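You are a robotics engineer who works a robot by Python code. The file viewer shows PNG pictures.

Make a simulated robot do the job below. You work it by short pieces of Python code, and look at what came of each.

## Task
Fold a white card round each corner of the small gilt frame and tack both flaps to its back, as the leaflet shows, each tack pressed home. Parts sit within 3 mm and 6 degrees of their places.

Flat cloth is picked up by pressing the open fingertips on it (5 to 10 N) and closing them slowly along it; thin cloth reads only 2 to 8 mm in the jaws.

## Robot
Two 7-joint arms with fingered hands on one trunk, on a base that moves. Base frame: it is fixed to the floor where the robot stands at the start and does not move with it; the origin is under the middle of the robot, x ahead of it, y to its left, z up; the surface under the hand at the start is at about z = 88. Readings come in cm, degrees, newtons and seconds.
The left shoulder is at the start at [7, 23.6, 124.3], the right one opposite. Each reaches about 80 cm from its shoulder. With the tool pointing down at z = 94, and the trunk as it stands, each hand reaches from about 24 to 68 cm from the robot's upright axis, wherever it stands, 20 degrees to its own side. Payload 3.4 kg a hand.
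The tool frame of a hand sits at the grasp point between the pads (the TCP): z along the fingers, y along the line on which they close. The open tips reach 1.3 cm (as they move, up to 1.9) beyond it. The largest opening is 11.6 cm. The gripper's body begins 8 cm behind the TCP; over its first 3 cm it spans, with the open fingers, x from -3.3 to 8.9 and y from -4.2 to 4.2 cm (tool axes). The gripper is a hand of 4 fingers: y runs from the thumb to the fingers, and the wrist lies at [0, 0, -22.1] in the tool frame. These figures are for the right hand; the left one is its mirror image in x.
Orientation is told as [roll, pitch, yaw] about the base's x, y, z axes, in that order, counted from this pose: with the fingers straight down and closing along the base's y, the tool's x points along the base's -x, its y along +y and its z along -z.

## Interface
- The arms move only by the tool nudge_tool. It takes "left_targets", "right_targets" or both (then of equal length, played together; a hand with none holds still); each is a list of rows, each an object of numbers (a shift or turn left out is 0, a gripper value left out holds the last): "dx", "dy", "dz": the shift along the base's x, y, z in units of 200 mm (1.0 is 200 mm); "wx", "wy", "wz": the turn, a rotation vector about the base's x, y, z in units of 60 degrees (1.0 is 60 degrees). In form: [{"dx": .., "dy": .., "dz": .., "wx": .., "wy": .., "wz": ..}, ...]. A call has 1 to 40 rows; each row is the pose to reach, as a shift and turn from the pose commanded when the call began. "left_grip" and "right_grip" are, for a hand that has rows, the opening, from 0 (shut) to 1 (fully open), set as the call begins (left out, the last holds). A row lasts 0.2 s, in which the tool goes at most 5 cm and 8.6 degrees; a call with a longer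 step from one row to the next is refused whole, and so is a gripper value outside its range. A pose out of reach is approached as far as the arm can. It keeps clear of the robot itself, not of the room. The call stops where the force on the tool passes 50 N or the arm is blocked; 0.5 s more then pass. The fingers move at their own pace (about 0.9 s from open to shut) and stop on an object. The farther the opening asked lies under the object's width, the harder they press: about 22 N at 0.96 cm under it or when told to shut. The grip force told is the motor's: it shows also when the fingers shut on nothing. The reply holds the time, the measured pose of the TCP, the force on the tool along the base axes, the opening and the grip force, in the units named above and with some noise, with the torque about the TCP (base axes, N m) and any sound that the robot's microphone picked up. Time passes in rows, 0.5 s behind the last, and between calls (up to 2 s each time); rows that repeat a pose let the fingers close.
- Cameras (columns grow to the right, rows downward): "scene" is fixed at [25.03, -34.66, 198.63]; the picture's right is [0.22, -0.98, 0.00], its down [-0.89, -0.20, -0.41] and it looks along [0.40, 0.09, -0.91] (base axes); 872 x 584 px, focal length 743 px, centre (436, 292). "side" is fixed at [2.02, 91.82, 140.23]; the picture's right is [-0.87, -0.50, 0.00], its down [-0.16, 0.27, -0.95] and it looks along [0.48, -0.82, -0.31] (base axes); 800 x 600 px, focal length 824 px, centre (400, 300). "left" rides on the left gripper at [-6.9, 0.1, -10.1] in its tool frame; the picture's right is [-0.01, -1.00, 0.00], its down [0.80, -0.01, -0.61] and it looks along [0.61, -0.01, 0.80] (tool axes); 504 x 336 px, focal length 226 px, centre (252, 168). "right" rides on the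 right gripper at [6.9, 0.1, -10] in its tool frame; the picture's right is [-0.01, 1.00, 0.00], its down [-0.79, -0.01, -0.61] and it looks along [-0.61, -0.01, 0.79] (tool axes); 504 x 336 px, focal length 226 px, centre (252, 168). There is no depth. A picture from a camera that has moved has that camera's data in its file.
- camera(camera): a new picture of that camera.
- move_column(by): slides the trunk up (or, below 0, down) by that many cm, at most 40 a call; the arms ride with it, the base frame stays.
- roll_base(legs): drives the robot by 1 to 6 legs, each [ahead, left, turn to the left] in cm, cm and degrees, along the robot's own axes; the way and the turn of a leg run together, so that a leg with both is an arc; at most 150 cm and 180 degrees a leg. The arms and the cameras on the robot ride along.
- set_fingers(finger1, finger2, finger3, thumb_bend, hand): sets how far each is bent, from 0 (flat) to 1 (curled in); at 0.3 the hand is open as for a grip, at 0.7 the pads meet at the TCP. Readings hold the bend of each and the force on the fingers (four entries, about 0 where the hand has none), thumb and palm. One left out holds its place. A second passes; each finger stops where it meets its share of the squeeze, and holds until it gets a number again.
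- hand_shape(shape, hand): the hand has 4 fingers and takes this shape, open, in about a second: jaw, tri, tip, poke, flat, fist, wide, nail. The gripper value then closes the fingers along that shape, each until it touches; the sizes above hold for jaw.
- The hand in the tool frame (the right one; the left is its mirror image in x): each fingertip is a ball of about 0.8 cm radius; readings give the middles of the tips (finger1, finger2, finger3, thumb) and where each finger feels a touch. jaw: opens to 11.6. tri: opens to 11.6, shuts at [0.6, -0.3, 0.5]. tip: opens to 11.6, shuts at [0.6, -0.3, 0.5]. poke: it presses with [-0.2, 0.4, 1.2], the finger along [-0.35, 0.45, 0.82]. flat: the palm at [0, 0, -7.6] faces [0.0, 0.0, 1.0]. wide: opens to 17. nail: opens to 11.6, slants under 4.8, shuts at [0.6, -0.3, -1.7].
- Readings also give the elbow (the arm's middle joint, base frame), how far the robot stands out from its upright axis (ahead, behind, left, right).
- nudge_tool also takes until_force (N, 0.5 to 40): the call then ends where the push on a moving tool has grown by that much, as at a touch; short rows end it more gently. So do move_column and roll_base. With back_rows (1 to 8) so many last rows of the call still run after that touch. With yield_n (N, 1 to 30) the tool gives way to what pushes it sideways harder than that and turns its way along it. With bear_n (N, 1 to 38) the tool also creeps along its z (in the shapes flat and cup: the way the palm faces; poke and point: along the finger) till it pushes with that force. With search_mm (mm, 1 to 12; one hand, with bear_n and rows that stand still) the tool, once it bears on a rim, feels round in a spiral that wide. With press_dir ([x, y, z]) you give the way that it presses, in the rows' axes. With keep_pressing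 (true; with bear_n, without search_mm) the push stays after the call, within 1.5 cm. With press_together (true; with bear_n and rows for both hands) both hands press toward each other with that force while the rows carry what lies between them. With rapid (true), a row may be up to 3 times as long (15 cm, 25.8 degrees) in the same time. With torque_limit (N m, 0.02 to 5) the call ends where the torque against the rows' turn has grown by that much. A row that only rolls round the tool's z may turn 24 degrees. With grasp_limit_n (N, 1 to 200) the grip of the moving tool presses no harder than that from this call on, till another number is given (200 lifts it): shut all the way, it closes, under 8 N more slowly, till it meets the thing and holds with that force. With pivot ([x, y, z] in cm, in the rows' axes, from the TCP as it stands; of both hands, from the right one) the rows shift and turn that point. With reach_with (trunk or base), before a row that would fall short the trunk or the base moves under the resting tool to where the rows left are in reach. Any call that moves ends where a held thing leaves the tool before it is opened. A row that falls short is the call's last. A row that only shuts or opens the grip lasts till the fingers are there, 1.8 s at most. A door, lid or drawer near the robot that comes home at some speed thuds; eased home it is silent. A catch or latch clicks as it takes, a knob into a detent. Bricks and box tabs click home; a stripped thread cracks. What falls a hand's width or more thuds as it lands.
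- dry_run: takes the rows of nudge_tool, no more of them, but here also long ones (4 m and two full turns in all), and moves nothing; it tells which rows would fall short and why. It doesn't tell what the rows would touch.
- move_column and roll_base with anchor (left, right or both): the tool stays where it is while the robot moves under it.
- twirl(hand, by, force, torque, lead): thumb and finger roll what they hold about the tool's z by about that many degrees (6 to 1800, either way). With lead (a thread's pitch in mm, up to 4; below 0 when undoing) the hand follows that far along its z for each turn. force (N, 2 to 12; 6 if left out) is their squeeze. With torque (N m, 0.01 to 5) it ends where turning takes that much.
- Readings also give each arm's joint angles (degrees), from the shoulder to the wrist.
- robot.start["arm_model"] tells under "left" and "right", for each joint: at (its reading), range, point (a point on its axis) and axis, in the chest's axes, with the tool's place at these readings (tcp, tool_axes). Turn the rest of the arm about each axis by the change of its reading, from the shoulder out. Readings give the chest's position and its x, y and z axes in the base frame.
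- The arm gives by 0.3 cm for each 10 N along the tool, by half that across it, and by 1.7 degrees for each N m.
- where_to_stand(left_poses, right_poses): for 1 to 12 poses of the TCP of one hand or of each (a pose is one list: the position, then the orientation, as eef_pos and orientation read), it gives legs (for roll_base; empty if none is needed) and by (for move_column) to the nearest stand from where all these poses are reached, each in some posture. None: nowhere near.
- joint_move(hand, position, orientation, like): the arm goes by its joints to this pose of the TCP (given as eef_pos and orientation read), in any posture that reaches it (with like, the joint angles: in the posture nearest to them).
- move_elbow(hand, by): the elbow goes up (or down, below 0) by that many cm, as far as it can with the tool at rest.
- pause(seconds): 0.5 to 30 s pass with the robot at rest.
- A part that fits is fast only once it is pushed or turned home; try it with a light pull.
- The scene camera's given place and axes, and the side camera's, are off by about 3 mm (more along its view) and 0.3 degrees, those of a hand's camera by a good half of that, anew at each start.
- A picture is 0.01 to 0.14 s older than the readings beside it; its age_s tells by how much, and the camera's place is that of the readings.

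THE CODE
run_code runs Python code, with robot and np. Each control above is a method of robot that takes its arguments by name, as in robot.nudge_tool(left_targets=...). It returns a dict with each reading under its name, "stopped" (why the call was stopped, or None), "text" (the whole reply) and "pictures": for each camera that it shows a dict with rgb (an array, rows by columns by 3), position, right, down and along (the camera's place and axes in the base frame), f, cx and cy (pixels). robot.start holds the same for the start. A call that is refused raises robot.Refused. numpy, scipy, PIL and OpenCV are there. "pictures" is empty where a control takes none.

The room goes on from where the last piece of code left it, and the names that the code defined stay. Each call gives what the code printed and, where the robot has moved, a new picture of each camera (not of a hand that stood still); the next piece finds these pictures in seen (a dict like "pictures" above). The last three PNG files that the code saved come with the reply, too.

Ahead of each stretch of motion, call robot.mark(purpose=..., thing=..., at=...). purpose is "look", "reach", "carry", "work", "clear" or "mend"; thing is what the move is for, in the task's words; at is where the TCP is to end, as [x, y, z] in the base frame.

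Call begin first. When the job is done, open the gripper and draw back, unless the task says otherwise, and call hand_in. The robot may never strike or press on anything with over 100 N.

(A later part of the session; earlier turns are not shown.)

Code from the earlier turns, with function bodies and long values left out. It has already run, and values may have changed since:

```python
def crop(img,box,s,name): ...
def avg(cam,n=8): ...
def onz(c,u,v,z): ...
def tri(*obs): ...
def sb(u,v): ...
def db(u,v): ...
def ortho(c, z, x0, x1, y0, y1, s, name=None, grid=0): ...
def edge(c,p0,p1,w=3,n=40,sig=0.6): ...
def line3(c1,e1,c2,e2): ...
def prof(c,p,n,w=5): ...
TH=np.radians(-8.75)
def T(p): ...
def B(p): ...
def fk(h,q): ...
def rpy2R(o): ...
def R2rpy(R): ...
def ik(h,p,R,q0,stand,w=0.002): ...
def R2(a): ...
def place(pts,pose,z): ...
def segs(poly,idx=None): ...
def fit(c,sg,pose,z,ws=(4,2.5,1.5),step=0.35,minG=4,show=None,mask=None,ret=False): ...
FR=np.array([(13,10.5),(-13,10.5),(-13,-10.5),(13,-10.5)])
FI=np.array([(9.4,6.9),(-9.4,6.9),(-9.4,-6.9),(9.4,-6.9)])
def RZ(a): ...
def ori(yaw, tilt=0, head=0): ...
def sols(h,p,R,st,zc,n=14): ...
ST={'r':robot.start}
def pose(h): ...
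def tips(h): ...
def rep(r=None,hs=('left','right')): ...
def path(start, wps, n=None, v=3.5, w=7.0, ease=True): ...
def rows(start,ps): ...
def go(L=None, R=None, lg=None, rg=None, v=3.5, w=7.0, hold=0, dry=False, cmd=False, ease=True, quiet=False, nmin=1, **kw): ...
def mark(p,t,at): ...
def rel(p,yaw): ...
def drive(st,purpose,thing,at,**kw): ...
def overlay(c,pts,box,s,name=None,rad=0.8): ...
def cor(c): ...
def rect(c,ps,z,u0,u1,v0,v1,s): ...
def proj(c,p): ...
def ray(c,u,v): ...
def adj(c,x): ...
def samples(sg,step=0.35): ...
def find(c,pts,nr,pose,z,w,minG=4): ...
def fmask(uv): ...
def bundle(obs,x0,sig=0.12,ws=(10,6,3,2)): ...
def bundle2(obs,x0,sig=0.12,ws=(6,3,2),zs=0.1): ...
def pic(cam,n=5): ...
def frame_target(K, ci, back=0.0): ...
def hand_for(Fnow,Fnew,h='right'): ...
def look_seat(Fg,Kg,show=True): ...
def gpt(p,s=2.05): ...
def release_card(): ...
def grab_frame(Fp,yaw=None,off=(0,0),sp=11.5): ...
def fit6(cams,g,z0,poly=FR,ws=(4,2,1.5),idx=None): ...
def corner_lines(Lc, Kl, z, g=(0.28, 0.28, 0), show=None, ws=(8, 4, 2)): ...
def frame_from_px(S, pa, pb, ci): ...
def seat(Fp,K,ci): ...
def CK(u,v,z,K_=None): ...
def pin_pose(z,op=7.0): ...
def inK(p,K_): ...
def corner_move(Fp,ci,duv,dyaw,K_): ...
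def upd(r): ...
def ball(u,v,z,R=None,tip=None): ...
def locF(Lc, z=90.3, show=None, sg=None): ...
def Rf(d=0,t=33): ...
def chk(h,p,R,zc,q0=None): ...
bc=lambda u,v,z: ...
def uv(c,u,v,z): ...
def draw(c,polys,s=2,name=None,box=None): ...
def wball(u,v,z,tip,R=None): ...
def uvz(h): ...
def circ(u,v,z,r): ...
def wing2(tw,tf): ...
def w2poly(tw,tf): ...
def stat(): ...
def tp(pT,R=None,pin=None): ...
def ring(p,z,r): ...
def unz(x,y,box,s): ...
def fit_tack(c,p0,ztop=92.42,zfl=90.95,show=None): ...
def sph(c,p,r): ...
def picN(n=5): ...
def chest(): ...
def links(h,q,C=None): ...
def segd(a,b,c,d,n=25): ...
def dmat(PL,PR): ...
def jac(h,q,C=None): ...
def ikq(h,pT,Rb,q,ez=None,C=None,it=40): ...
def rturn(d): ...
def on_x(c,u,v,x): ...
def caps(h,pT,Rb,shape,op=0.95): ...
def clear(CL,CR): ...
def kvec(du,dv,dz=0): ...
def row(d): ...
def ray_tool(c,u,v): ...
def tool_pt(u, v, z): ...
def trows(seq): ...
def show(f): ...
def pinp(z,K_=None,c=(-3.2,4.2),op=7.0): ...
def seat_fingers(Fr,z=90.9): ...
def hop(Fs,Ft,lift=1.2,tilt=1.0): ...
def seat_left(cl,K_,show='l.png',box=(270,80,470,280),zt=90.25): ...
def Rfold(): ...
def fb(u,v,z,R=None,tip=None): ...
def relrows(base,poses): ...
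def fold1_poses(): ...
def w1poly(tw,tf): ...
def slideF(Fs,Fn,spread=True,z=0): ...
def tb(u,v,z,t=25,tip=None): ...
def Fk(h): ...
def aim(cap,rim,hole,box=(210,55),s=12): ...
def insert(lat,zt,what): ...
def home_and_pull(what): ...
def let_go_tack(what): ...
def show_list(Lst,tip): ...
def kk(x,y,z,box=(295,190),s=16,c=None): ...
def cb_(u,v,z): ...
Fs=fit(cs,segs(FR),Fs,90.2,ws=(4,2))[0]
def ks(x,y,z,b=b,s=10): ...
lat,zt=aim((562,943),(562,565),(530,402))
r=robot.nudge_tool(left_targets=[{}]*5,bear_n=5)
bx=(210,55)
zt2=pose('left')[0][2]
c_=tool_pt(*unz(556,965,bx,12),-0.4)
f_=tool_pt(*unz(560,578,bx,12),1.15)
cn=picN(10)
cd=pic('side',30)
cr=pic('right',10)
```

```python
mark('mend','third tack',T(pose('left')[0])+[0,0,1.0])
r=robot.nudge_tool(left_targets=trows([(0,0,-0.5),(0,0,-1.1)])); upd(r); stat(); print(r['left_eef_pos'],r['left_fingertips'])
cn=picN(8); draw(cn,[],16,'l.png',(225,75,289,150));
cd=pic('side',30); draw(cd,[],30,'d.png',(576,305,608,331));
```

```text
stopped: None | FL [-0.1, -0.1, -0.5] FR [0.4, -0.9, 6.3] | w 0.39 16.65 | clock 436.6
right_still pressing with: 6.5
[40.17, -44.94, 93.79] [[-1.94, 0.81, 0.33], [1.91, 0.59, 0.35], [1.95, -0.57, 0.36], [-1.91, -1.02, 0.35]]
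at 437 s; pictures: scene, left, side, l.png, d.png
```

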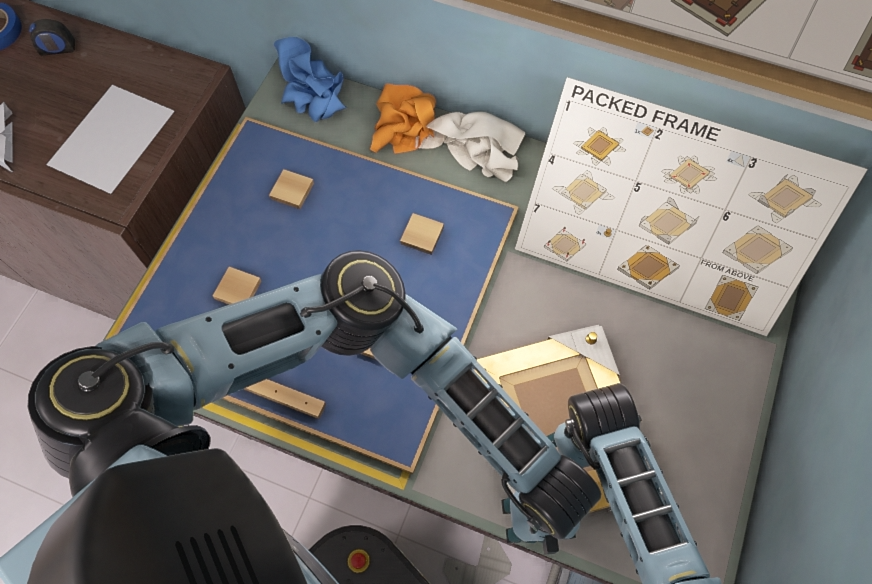

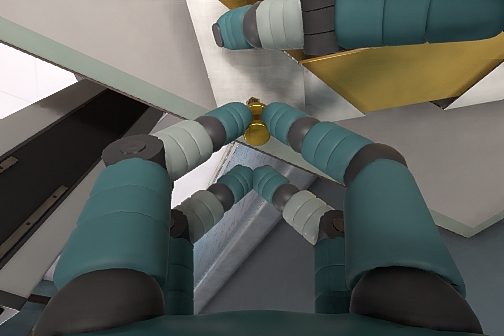

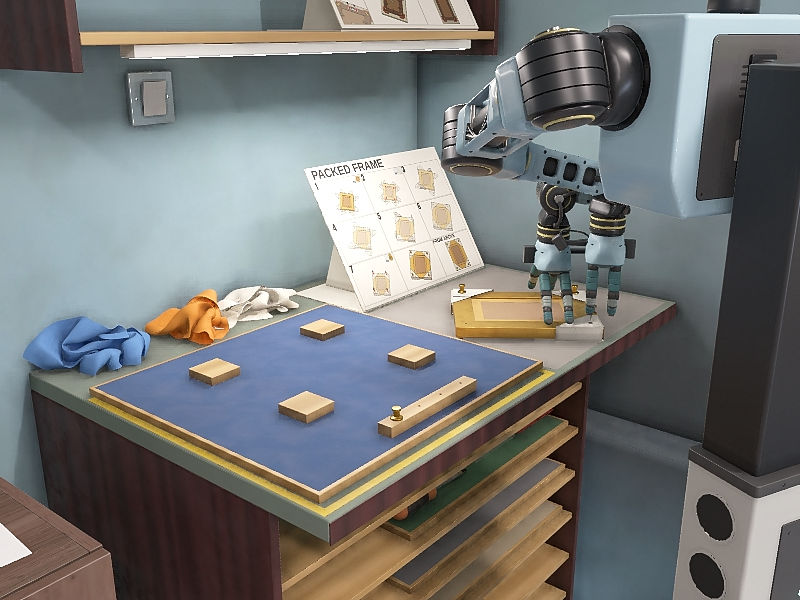

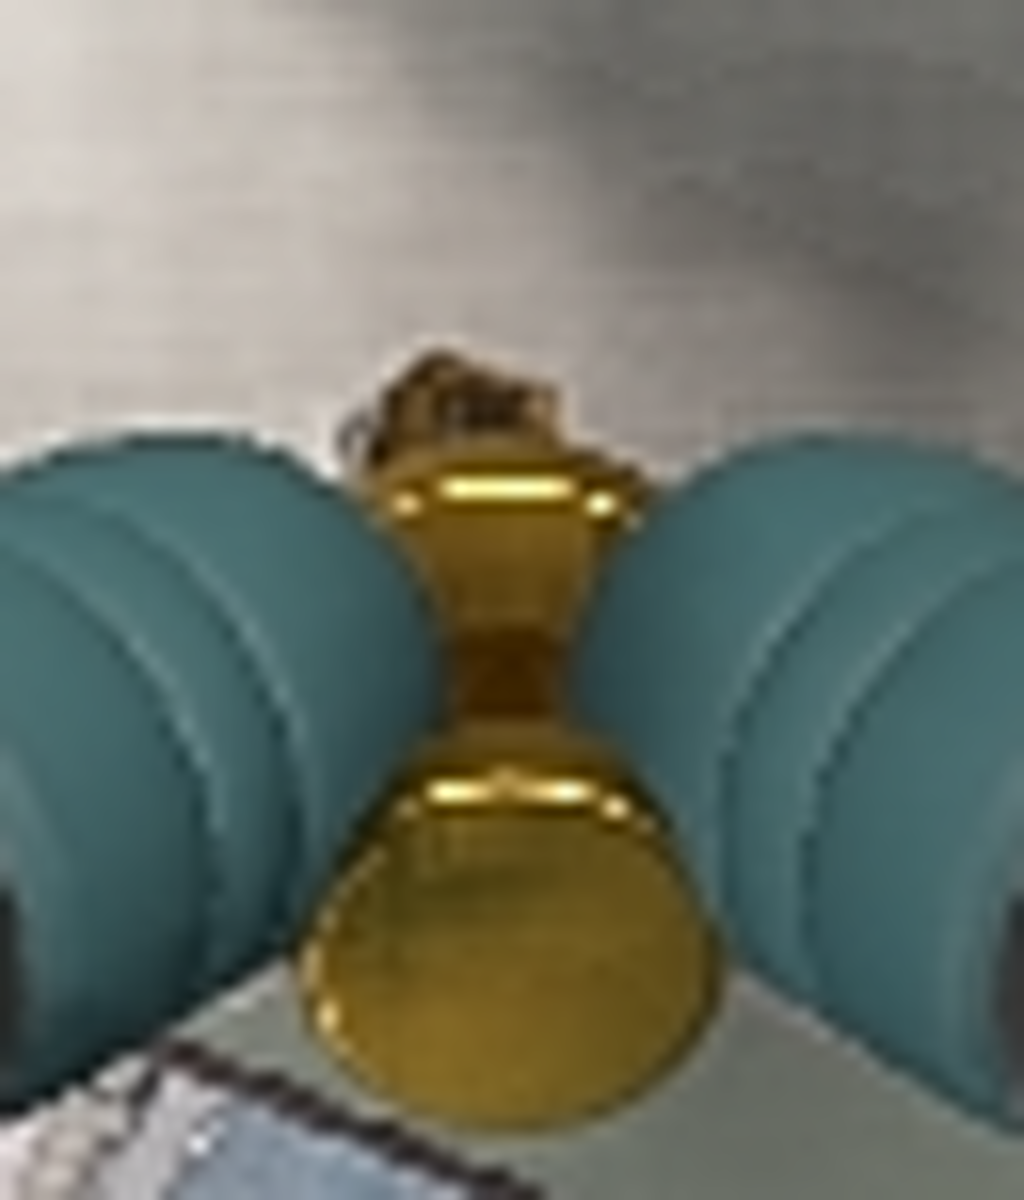

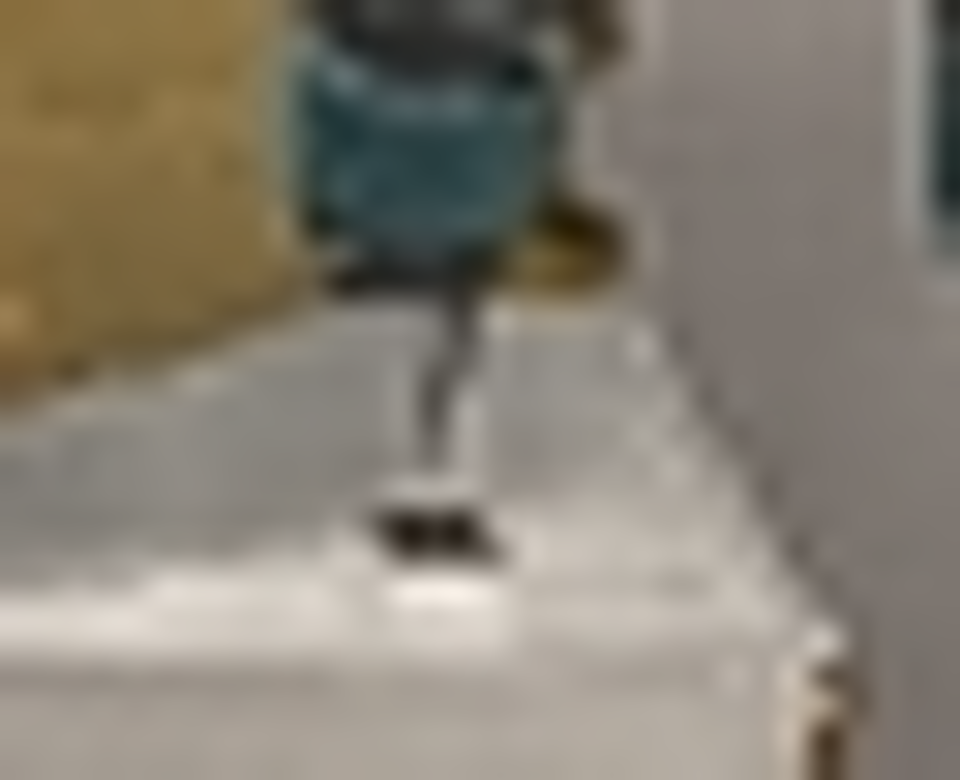

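```python
lat,zt=aim((512,965),(510,448),(476,423),(225,75),16); print(lat,zt)
print('flap hole top vertex',tool_pt(*unz(440,350,(225,75),16),zt-90.45),'hover',tool_pt(*unz(512,333,bx,12),95.43-90.45))
im=cd['rgb'].astype(float).mean(2)
for y in range(314,326): print(y,np.round(im[y,586:597]).astype(int))
```

```text
cap [-1.43 -0.13 -0.4 ] flange [-1.57 -0.12  1.15] tip [-1.7  -0.12  2.55] hole [-1.55 -0.04  3.74]
[0.15 0.07 0.  ] 93.79
flap hole top vertex [-1.98  0.1   3.34] hover [-2.33  0.09  4.98]
314 [83 38 44 46 49 43 69 89 78 75 99]
315 [117 124 127 129 107  68 153 143 143 141 137]
316 [136 133 133 133 116  88 141 137 142 144 137]
317 [130 127 132 139  88 111 142 137 145 144 139]
318 [132 131 133 141  80 157 144 141 146 150 152]
319 [132 131 132 140 101 161 142 135 142 146 150]
320 [130 126 125 135 122 161 144 137 144 151 158]
321 [132 133 140 161 166 163 150 152 157 168 168]
322 [140 152 102  39  54  50 161 187 182 184 183]
323 [172 194 169  91  94  87 119 194 194 193 186]
324 [206 193 192 219 228 225 204 186 182 183 180]
325 [209 200 190 207 207 215 210 191 190 193 192]
at 437 s; pictures: none, as the robot has not moved
```

```python
seq=[(0.15,0.09,0.15),(0.15,0.09,0.4),(0.15,0.09,0.6),(0.15,0.09,0.8),(0.15,0.09,1.0),(0.13,0.09,1.2),(0.09,0.09,1.4),(0.05,0.09,1.6),(0.02,0.09,1.8),(0.0,0.09,2.0)]
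mark('work','third tack',T(pose('left')[0])-[0,0,1.8])
r=robot.nudge_tool(left_targets=trows(seq),until_force=4); upd(r); stat(); print(r['left_eef_pos'],r['left_fingertips'])
cn=picN(8); draw(cn,[],16,'l.png',(225,75,289,150));
cd=pic('side',30); draw(cd,[],30,'d.png',(576,305,608,331));
```

```text
stopped: stopped in row 10 (left hand): the force on the tool changed by as much as was asked; the commanded pose now lies on the row's line, as far along as the tool got | FL [1.3, 0.4, -0.6] FR [0.6, -0.1, 5.5] | w 0.4 16.65 | clock 439.4
right_still pressing with: 6.5
heard: snap
[40.2, -44.7, 92.01] [[-1.94, 0.81, 0.33], [1.91, 0.59, 0.35], [1.95, -0.57, 0.36], [-1.91, -1.02, 0.35]]
at 439 s; pictures: scene, left, side, l.png, d.png
```

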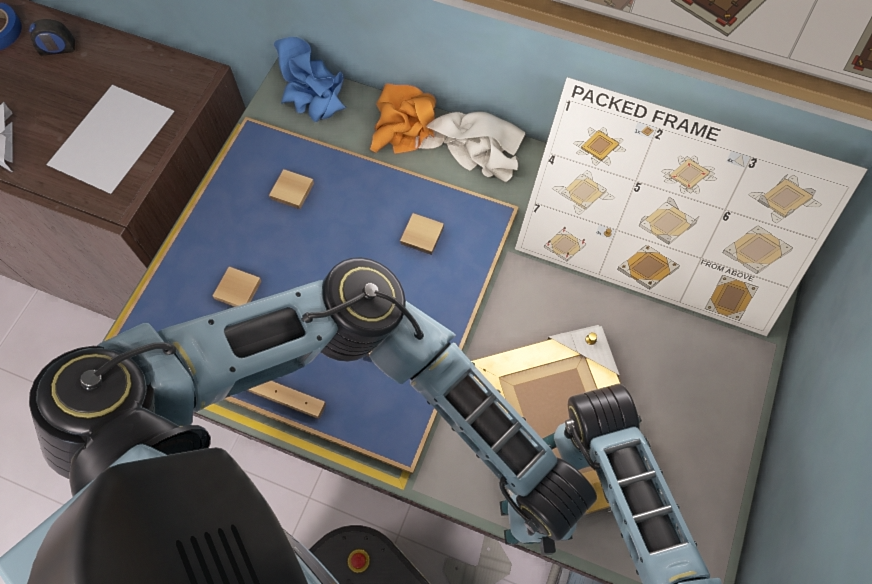

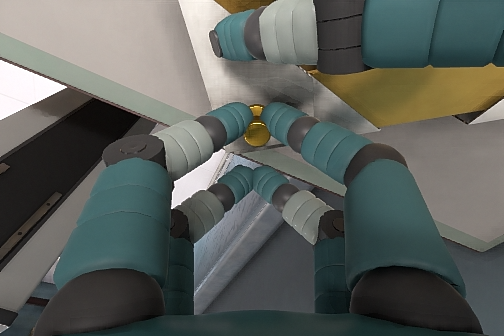

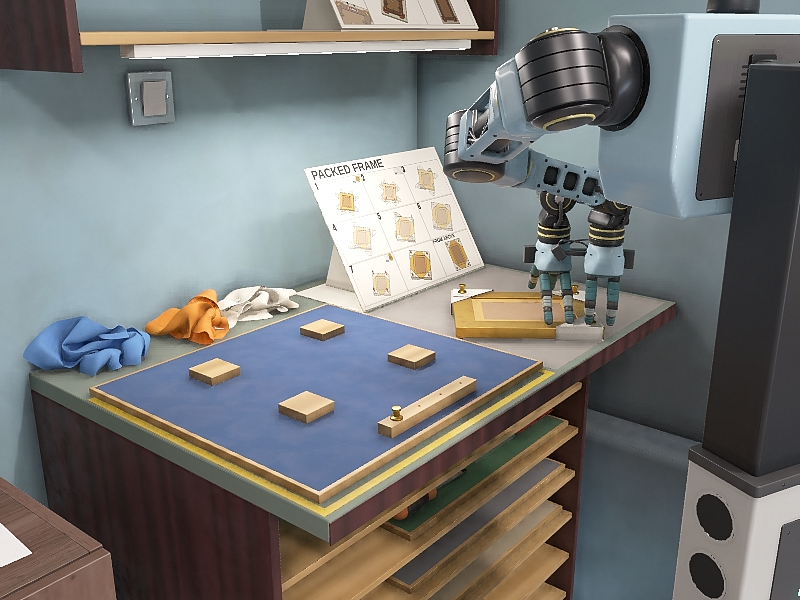

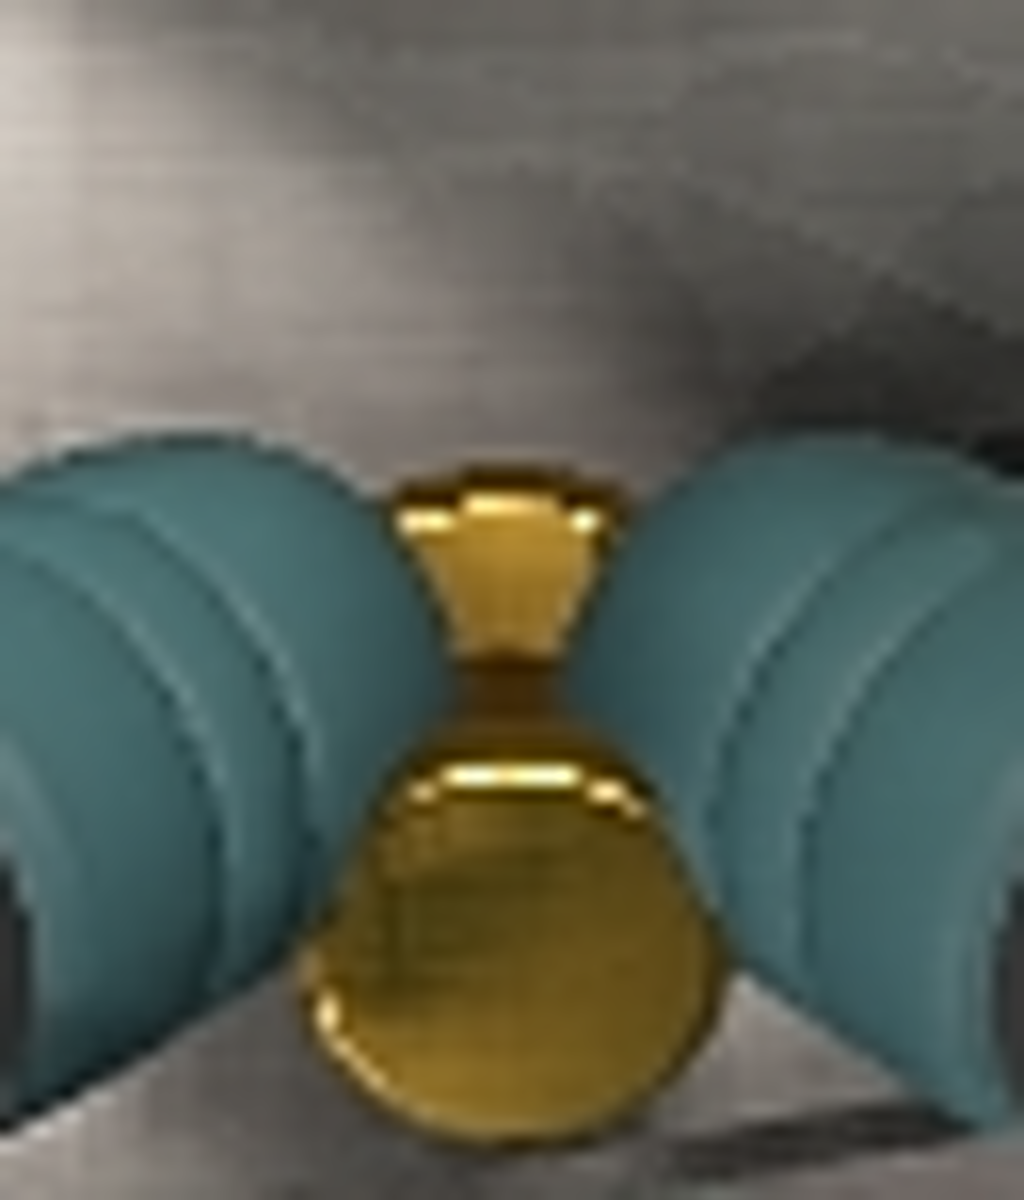

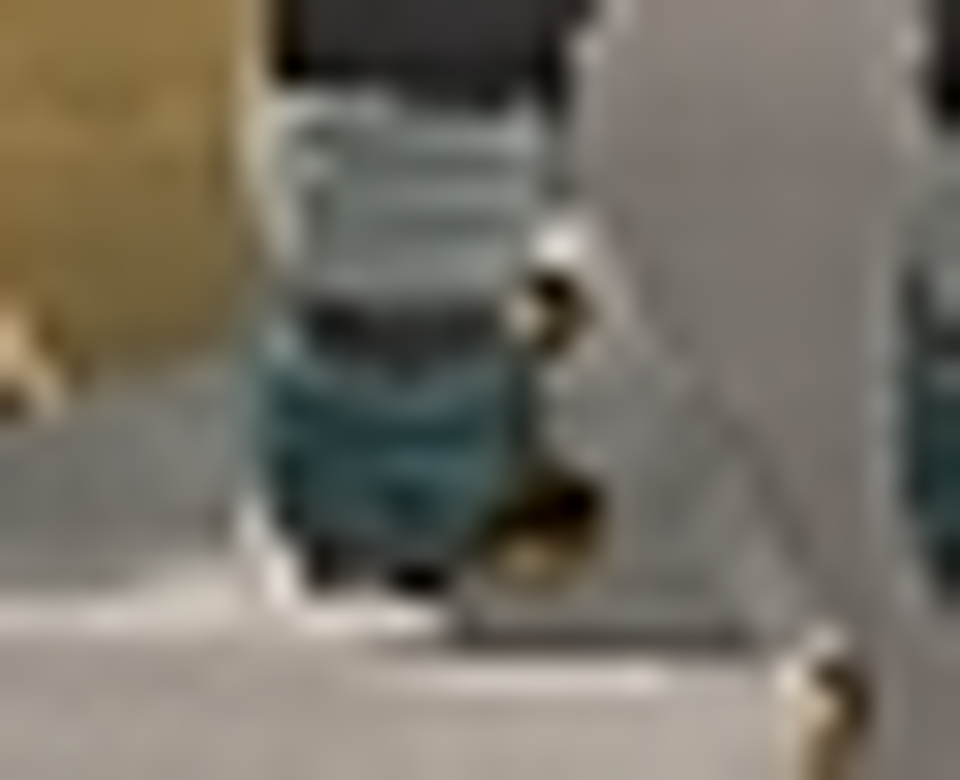

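```python
home_and_pull('third tack')
print(ST['r']['left_fingertips'],ST['r']['left_finger forces'])
cd=pic('side',30); draw(cd,[],30,'d.png',(576,305,608,331));
```

```text
stopped: None | FL [1.7, -0.4, 13.3] FR [-0.2, -0.7, 5.7] | w 0.5 16.65 | clock 440.6
right_still pressing with: 6.5
[40.28, -44.79, 91.92] [1.84, 0.72, 11.54]
stopped: None | FL [2.0, -0.4, -4.6] FR [-0.8, 1.1, 6.8] | w 0.43 16.62 | clock 441.8
right_still pressing with: 6.5
[40.25, -44.7, 92.08] [1.77, 0.19, -3.49]
[[-1.84, 0.81, 0.37], [1.84, 0.55, 0.43], [1.9, -0.56, 0.34], [-1.94, -1.01, 0.44]] [11.1, 0.1, 0.0, 0.0, 11.8, 0.1]
at 442 s; pictures: scene, side, d.png
```

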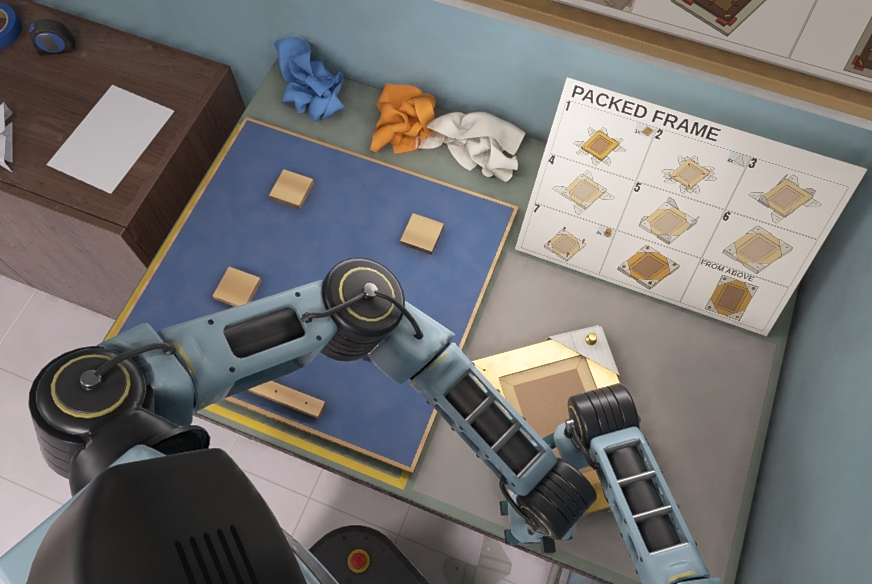

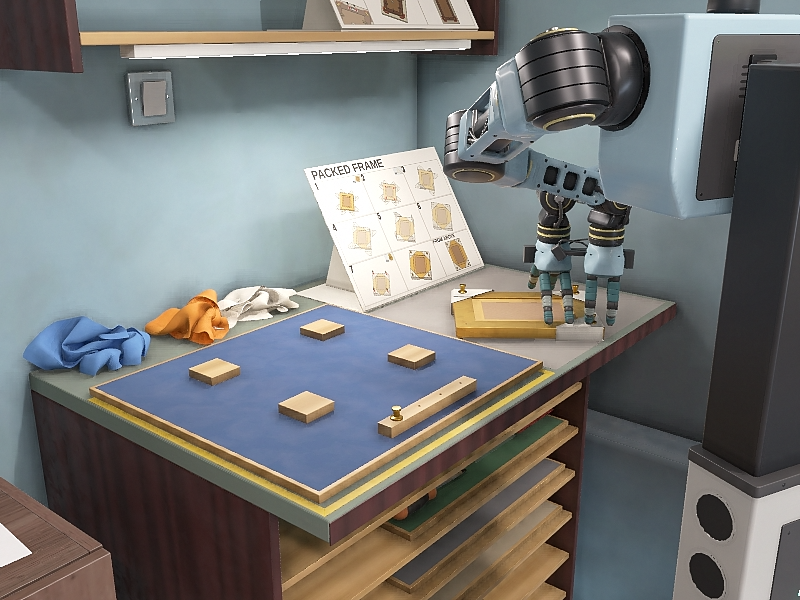

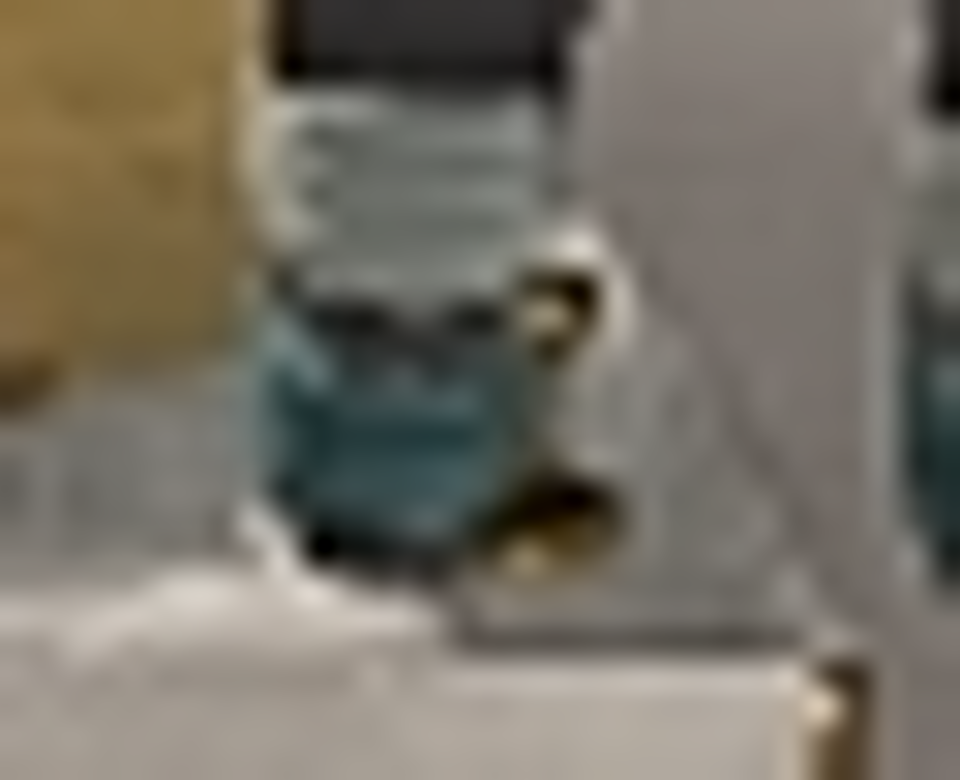

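```python
let_go_tack('third tack')
cn=picN(); draw(cn,[],5,'l.png',(170,0,370,170));
print(ST['r']['text'])
for yaw in (0,45,90):
    for h in ('left','right'):
        p=B([43.3,-28,-0.5]); o=[0,0,yaw-8.75]
        try: print(h,yaw,robot.where_to_stand(**{h+'_poses':[[float(x) for x in list(p)+o]]})['text'])
        except Exception as e: print(h,yaw,e)
```

```text
stopped: None | FL [-0.3, 0.4, -0.4] FR [-0.1, 0.0, 5.2] | w 2.51 16.66 | clock 443.4
right_still pressing with: 6.5
clock: 443.4
left_eef_pos: [40.39, -44.67, 95.01]
left_orientation: [-0.1, -0.1, 17.0]
left_wrist_force: [-0.3, 0.4, -0.4]
left_torque: [-0.02, 0.0, 0.05]
left_gripper_width: 2.51
left_finger_force: 0.0
left_shape: jaw
left_bend: [0.62, 0.62, 0.62, 0.61]
left_finger forces: [0.0, 0.0, 0.1, 0.0, 0.1, 0.0]
left_fingertips: [[-1.89, 1.99, 0.5], [1.96, 2.0, 0.37], [1.91, -2.0, 0.34], [-1.84, -1.95, 0.4]]
left_joint angles: [71.2, -1.5, -103.2, 84.3, -108.3, 76.1, 50.6]
left_elbow: [53.96, -18.57, 125.21]
right_eef_pos: [51.43, -49.88, 90.28]
right_orientation: [-2.5, 0.4, 30.8]
right_wrist_force: [-0.1, 0.0, 5.2]
right_still pressing with: 6.5
right_torque: [0.31, 0.3, 0.03]
right_gripper_width: 16.66
right_finger_force: 0.1
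right_shape: wide
right_bend: [0.0, 0.0, 0.0, 0.12]
right_finger forces: [4.6, 0.1, 0.0, 0.0, 0.0, 0.0]
right_fingertips: [[1.89, 9.56, -1.49], [-1.88, 9.51, -1.34], [-1.89, -9.36, -1.3], [1.93, -9.14, -1.09]]
right_touch: [[1.93, 9.52, -0.92], -, -, -]
right_joint angles: [59.7, 20.9, -88.8, 78.2, -119.1, 75.5, 87.1]
right_elbow: [23.68, -59.36, 121.29]
left joints allow a turn about the tool's z of: [20.0, -140.0]
trunk travel left (down, up): [-85.4, 8.6]
robot x, y, heading: [15.67, -17.33, -33.2]
stands out: [58.2, 26.3, 29.1, 37.2]
chest position: [15.86, -17.69, 134.68]
chest axes: [[0.835, -0.5502, -0.0028], [0.5502, 0.835, 0.0007], [0.0019, -0.0021, 1.0]]
left 0 legs: [[-7.5, 0.0, 0.0], [0.0, 0.0, -15.0]]
by: -80.0
right 0 legs: [[-7.5, 7.5, 0.0], [0.0, 0.0, 15.0]]
by: -80.0
left 45 legs: [[-7.5, 0.0, 0.0], [0.0, 0.0, -15.0]]
by: -80.0
right 45 legs: [[-7.5, 7.5, 0.0], [0.0, 0.0, 15.0]]
by: -80.0
left 90 legs: [[-7.5, 0.0, 0.0], [0.0, 0.0, -15.0]]
by: -80.0
right 90 legs: [[-7.5, 7.5, 0.0], [0.0, 0.0, 15.0]]
by: -80.0
at 443 s; pictures: scene, left, side, l.png
```

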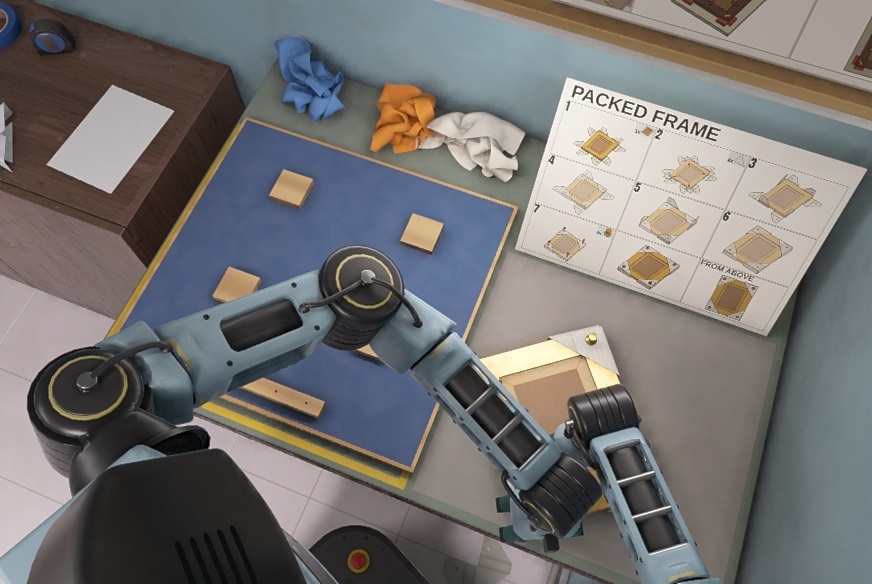

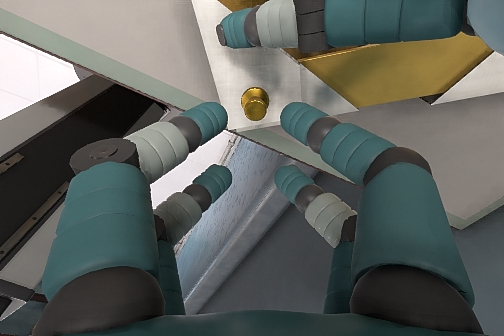

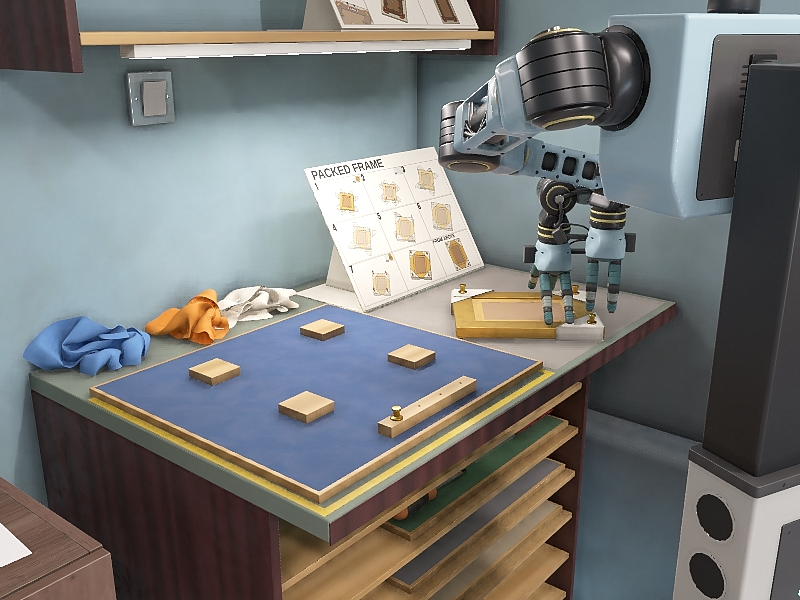

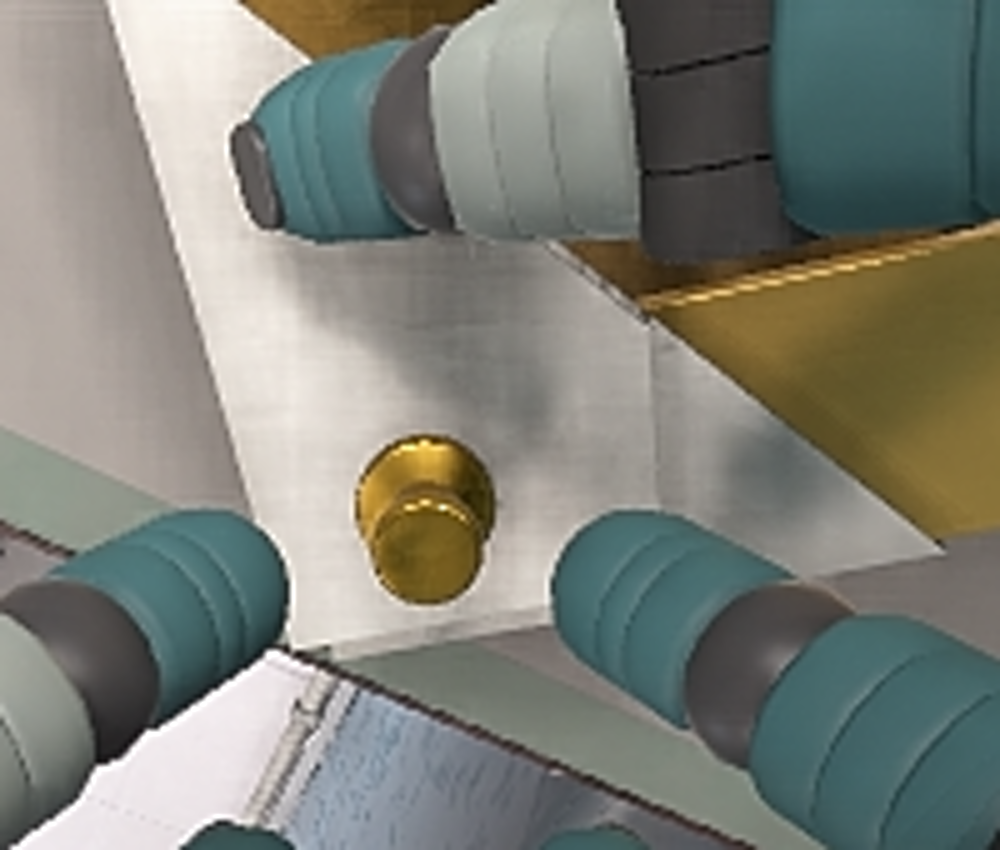

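```python
def rob(x,y,z,st=None):
    if st is None:
        bx_,by_,h_=ST['r']['robot x, y, heading']; st=(*T([bx_,by_,0])[:2],h_-np.degrees(TH))
    return np.r_[np.array(st[:2])+R2(st[2])@[x,y],z]
print(np.degrees(TH),rob(0,0,0))
Fp=np.array([61.92,-37.8,37.1])
pR=T(pose('right')[0]); pL=T(pose('left')[0]); zc=ST['r']['chest position'][2]
RW=[(pR+[0.1,0,2.2],None),(np.r_[Fp[:2],94.0],ori(Fp[2]))]
LW=[(pL+[-1.5,2.5,2],None),(np.array([46.5,-27,103.0]),ori(33)),(rob(31,11,zc-23),ori(40))]
t_=go(L=LW,R=RW,dry=True); print(t_)
if t_.startswith('every'):
    mark('reach','gilt frame',RW[-1][0])
    go(L=LW,R=RW,lg=2.5,grasp_limit_n=200,quiet=True); stat()
    r=robot.hand_shape(shape='jaw',hand='right'); upd(r)
    r=robot.move_column(by=124-r['chest position'][2],anchor='right'); upd(r); stat()
    print(T(pose('left')[0]),T(pose('right')[0]),T(np.array(r['right_elbow'])),T(np.array(r['left_elbow'])),r['chest position'])
    cr=pic('right'); print(fit(cr,segs(FR)+segs(FI),Fp,90.3,ws=(8,4,2),mask=fmask,show='r.png'))
    cs=pic('scene'); print(fit(cs,segs(FR),Fs,90.2,ws=(5,3,2)))
```

```text
-8.75 [ 18.12 -14.74   0.  ]
every row is in reach
left fingertips at the last pose, as now bent (base frame): [[48.0, -22.5, 111.3], [44.8, -24.5, 111.3], [46.9, -27.9, 111.3], [50.1, -25.9, 111.3]]
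right fingertips at the last pose, as now bent (base frame): [[49.2, -39.1, 95.1], [52.6, -37.4, 95.0], [61.5, -54.0, 95.2], [58.1, -55.6, 95.0]]
stopped: None | FL [0.0, -0.3, -0.6] FR [-0.8, -0.4, 0.2] | w 2.56 16.66 | clock 446.8
stopped: None | FL [-0.3, 0.3, -0.4] FR [0.9, 0.2, -0.3] | w 2.56 11.58 | clock 449.9
[ 50.8  -17.59 100.85] [ 61.95 -37.72  93.88] [ 36.13 -54.31 116.53] [ 60.88  11.08 123.48] [16.06, -17.65, 124.3]
(array([ 61.85, -38.02,  37.12]), 131, 444, 0.1)
(array([ 61.91, -38.07, 217.1 ]), 201, 264, 0.2)
at 450 s; pictures: scene, right, left, side, r.png
```

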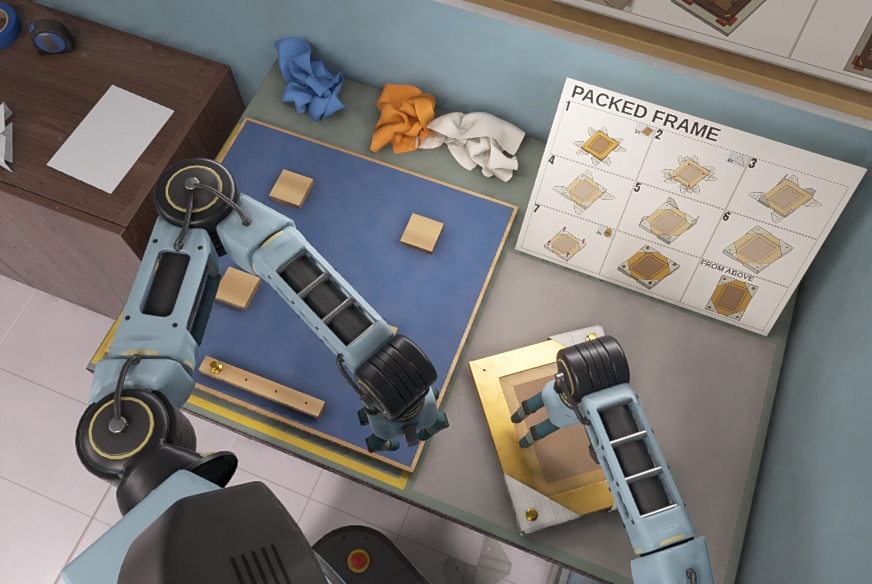

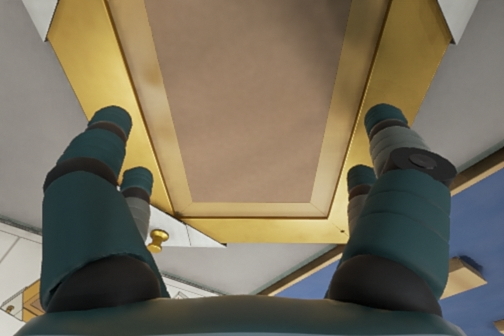

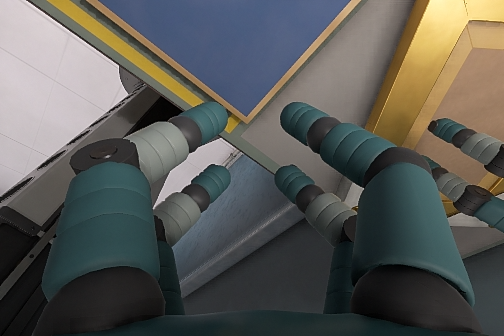

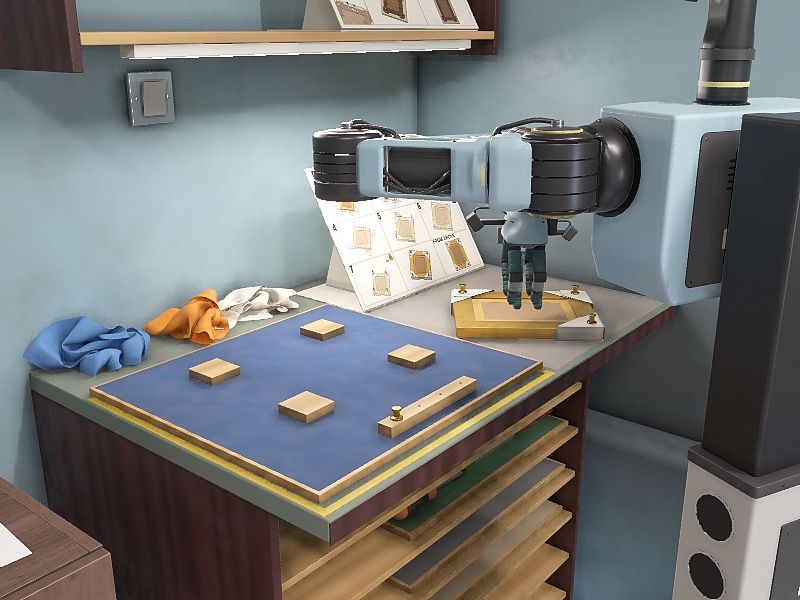

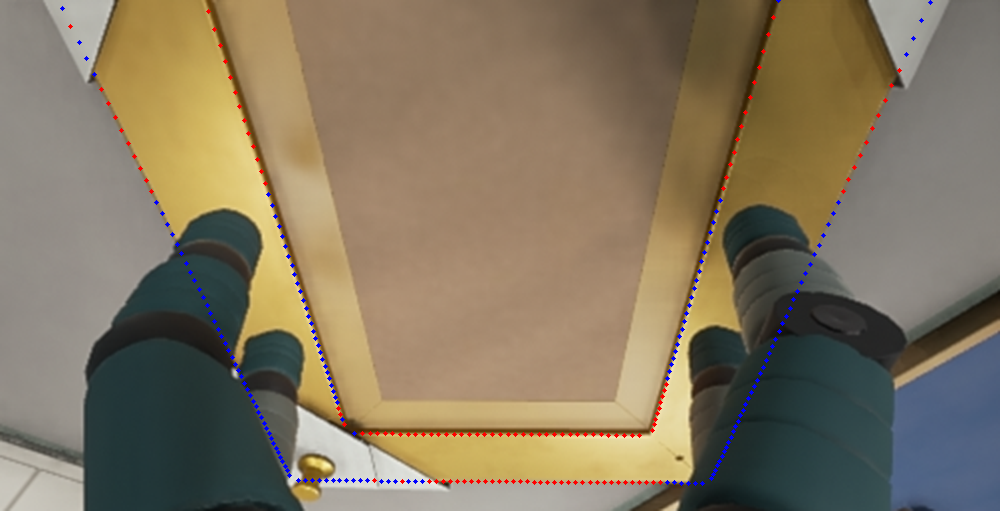

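```python
Fp=np.array([61.88,-37.98,37.1])
mark('reach','gilt frame',np.r_[Fp[:2],91.1])
go(R=[(np.r_[Fp[:2],92.2],ori(Fp[2])),(np.r_[Fp[:2],91.15],ori(Fp[2]))],rg=10.3,v=0.9,quiet=True); stat()
r=ST['r']; print(T(pose('right')[0]),r['right_fingertips'],r.get('right_touch'))
RW=[hand_for(Fp,np.array(x)) for x in ((64.8,-39.4,48),(68.2,-41.0,84),(69.2,-41.4,130))]
t_=go(R=RW,v=1.3,w=5.5,dry=True); print(t_)
if t_.startswith('every') and r['stopped'] is None and pose('right')[0][2]<91.32:
    mark('carry','gilt frame',RW[-1][0])
    r=robot.nudge_tool(right_targets=[row([0,0,-0.05])],right_grip=11.5/11.6); upd(r); stat(); print(r['right_fingertips'],r['right_finger forces'])
    go(R=RW,v=1.3,w=5.5,bear_n=4,quiet=True); stat()
    r=ST['r']; print(T(pose('right')[0]),r['right_orientation'],r['right_fingertips'],r['right_finger forces'])
    mark('clear','gilt frame',T(pose('right')[0])+[0,0,0.3])
    r=robot.nudge_tool(right_targets=[row([0,0,0.1]),row([0,0,0.3])],right_grip=10.0/11.6); upd(r); stat()
cs=pic('scene'); Fs=fit(cs,segs(FR),np.array([69.3,-41.6,308.9]),90.2,ws=(8,4,2),show='s.png')[0]; print(Fs)
```

```text
stopped: None | FL [-0.3, 0.4, 0.4] FR [0.1, -0.4, 2.8] | w 2.56 10.32 | clock 451.7
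[ 61.85 -37.97  91.08] [[1.9, 5.86, 0.52], [-1.92, 5.9, 0.57], [-1.94, -5.9, 0.55], [1.96, -5.92, 0.57]] [[1.86, 5.98, 1.22], [-1.87, 5.9, 1.22], [-1.92, -5.93, 1.17], [1.9, -5.9, 1.21]]
every row is in reach
right fingertips at the last pose, as now bent (base frame): [[58.1, -56.2, 90.6], [56.1, -52.9, 90.6], [66.2, -46.8, 90.6], [68.1, -50.1, 90.5]]
stopped: None | FL [0.1, 0.1, -0.7] FR [-1.7, 1.0, 7.8] | w 2.56 11.61 | clock 452.8
[[1.98, 6.11, 0.65], [-1.93, 6.05, 0.7], [-2.0, -6.21, 0.65], [1.82, -6.18, 0.55]] [7.0, 6.6, 7.8, 0.1, 8.6, 0.0]
stopped: None | FL [-0.3, 0.1, 0.1] FR [-1.5, 2.1, 4.0] | w 2.56 11.11 | clock 457.4
[ 69.32 -41.55  91.28] [0.7, -0.3, 120.1] [[2.0, 5.9, 0.5], [-1.88, 5.92, 0.53], [-1.96, -6.54, 0.69], [1.76, -6.38, 0.44]] [22.4, 16.1, 20.3, 0.0, 19.7, 0.0]
stopped: None | FL [-0.1, 0.2, 0.0] FR [-0.1, -0.4, -0.2] | w 2.56 9.84 | clock 458.5
[ 69.6  -41.45 308.57]
at 458 s; pictures: scene, right, side, s.png
```

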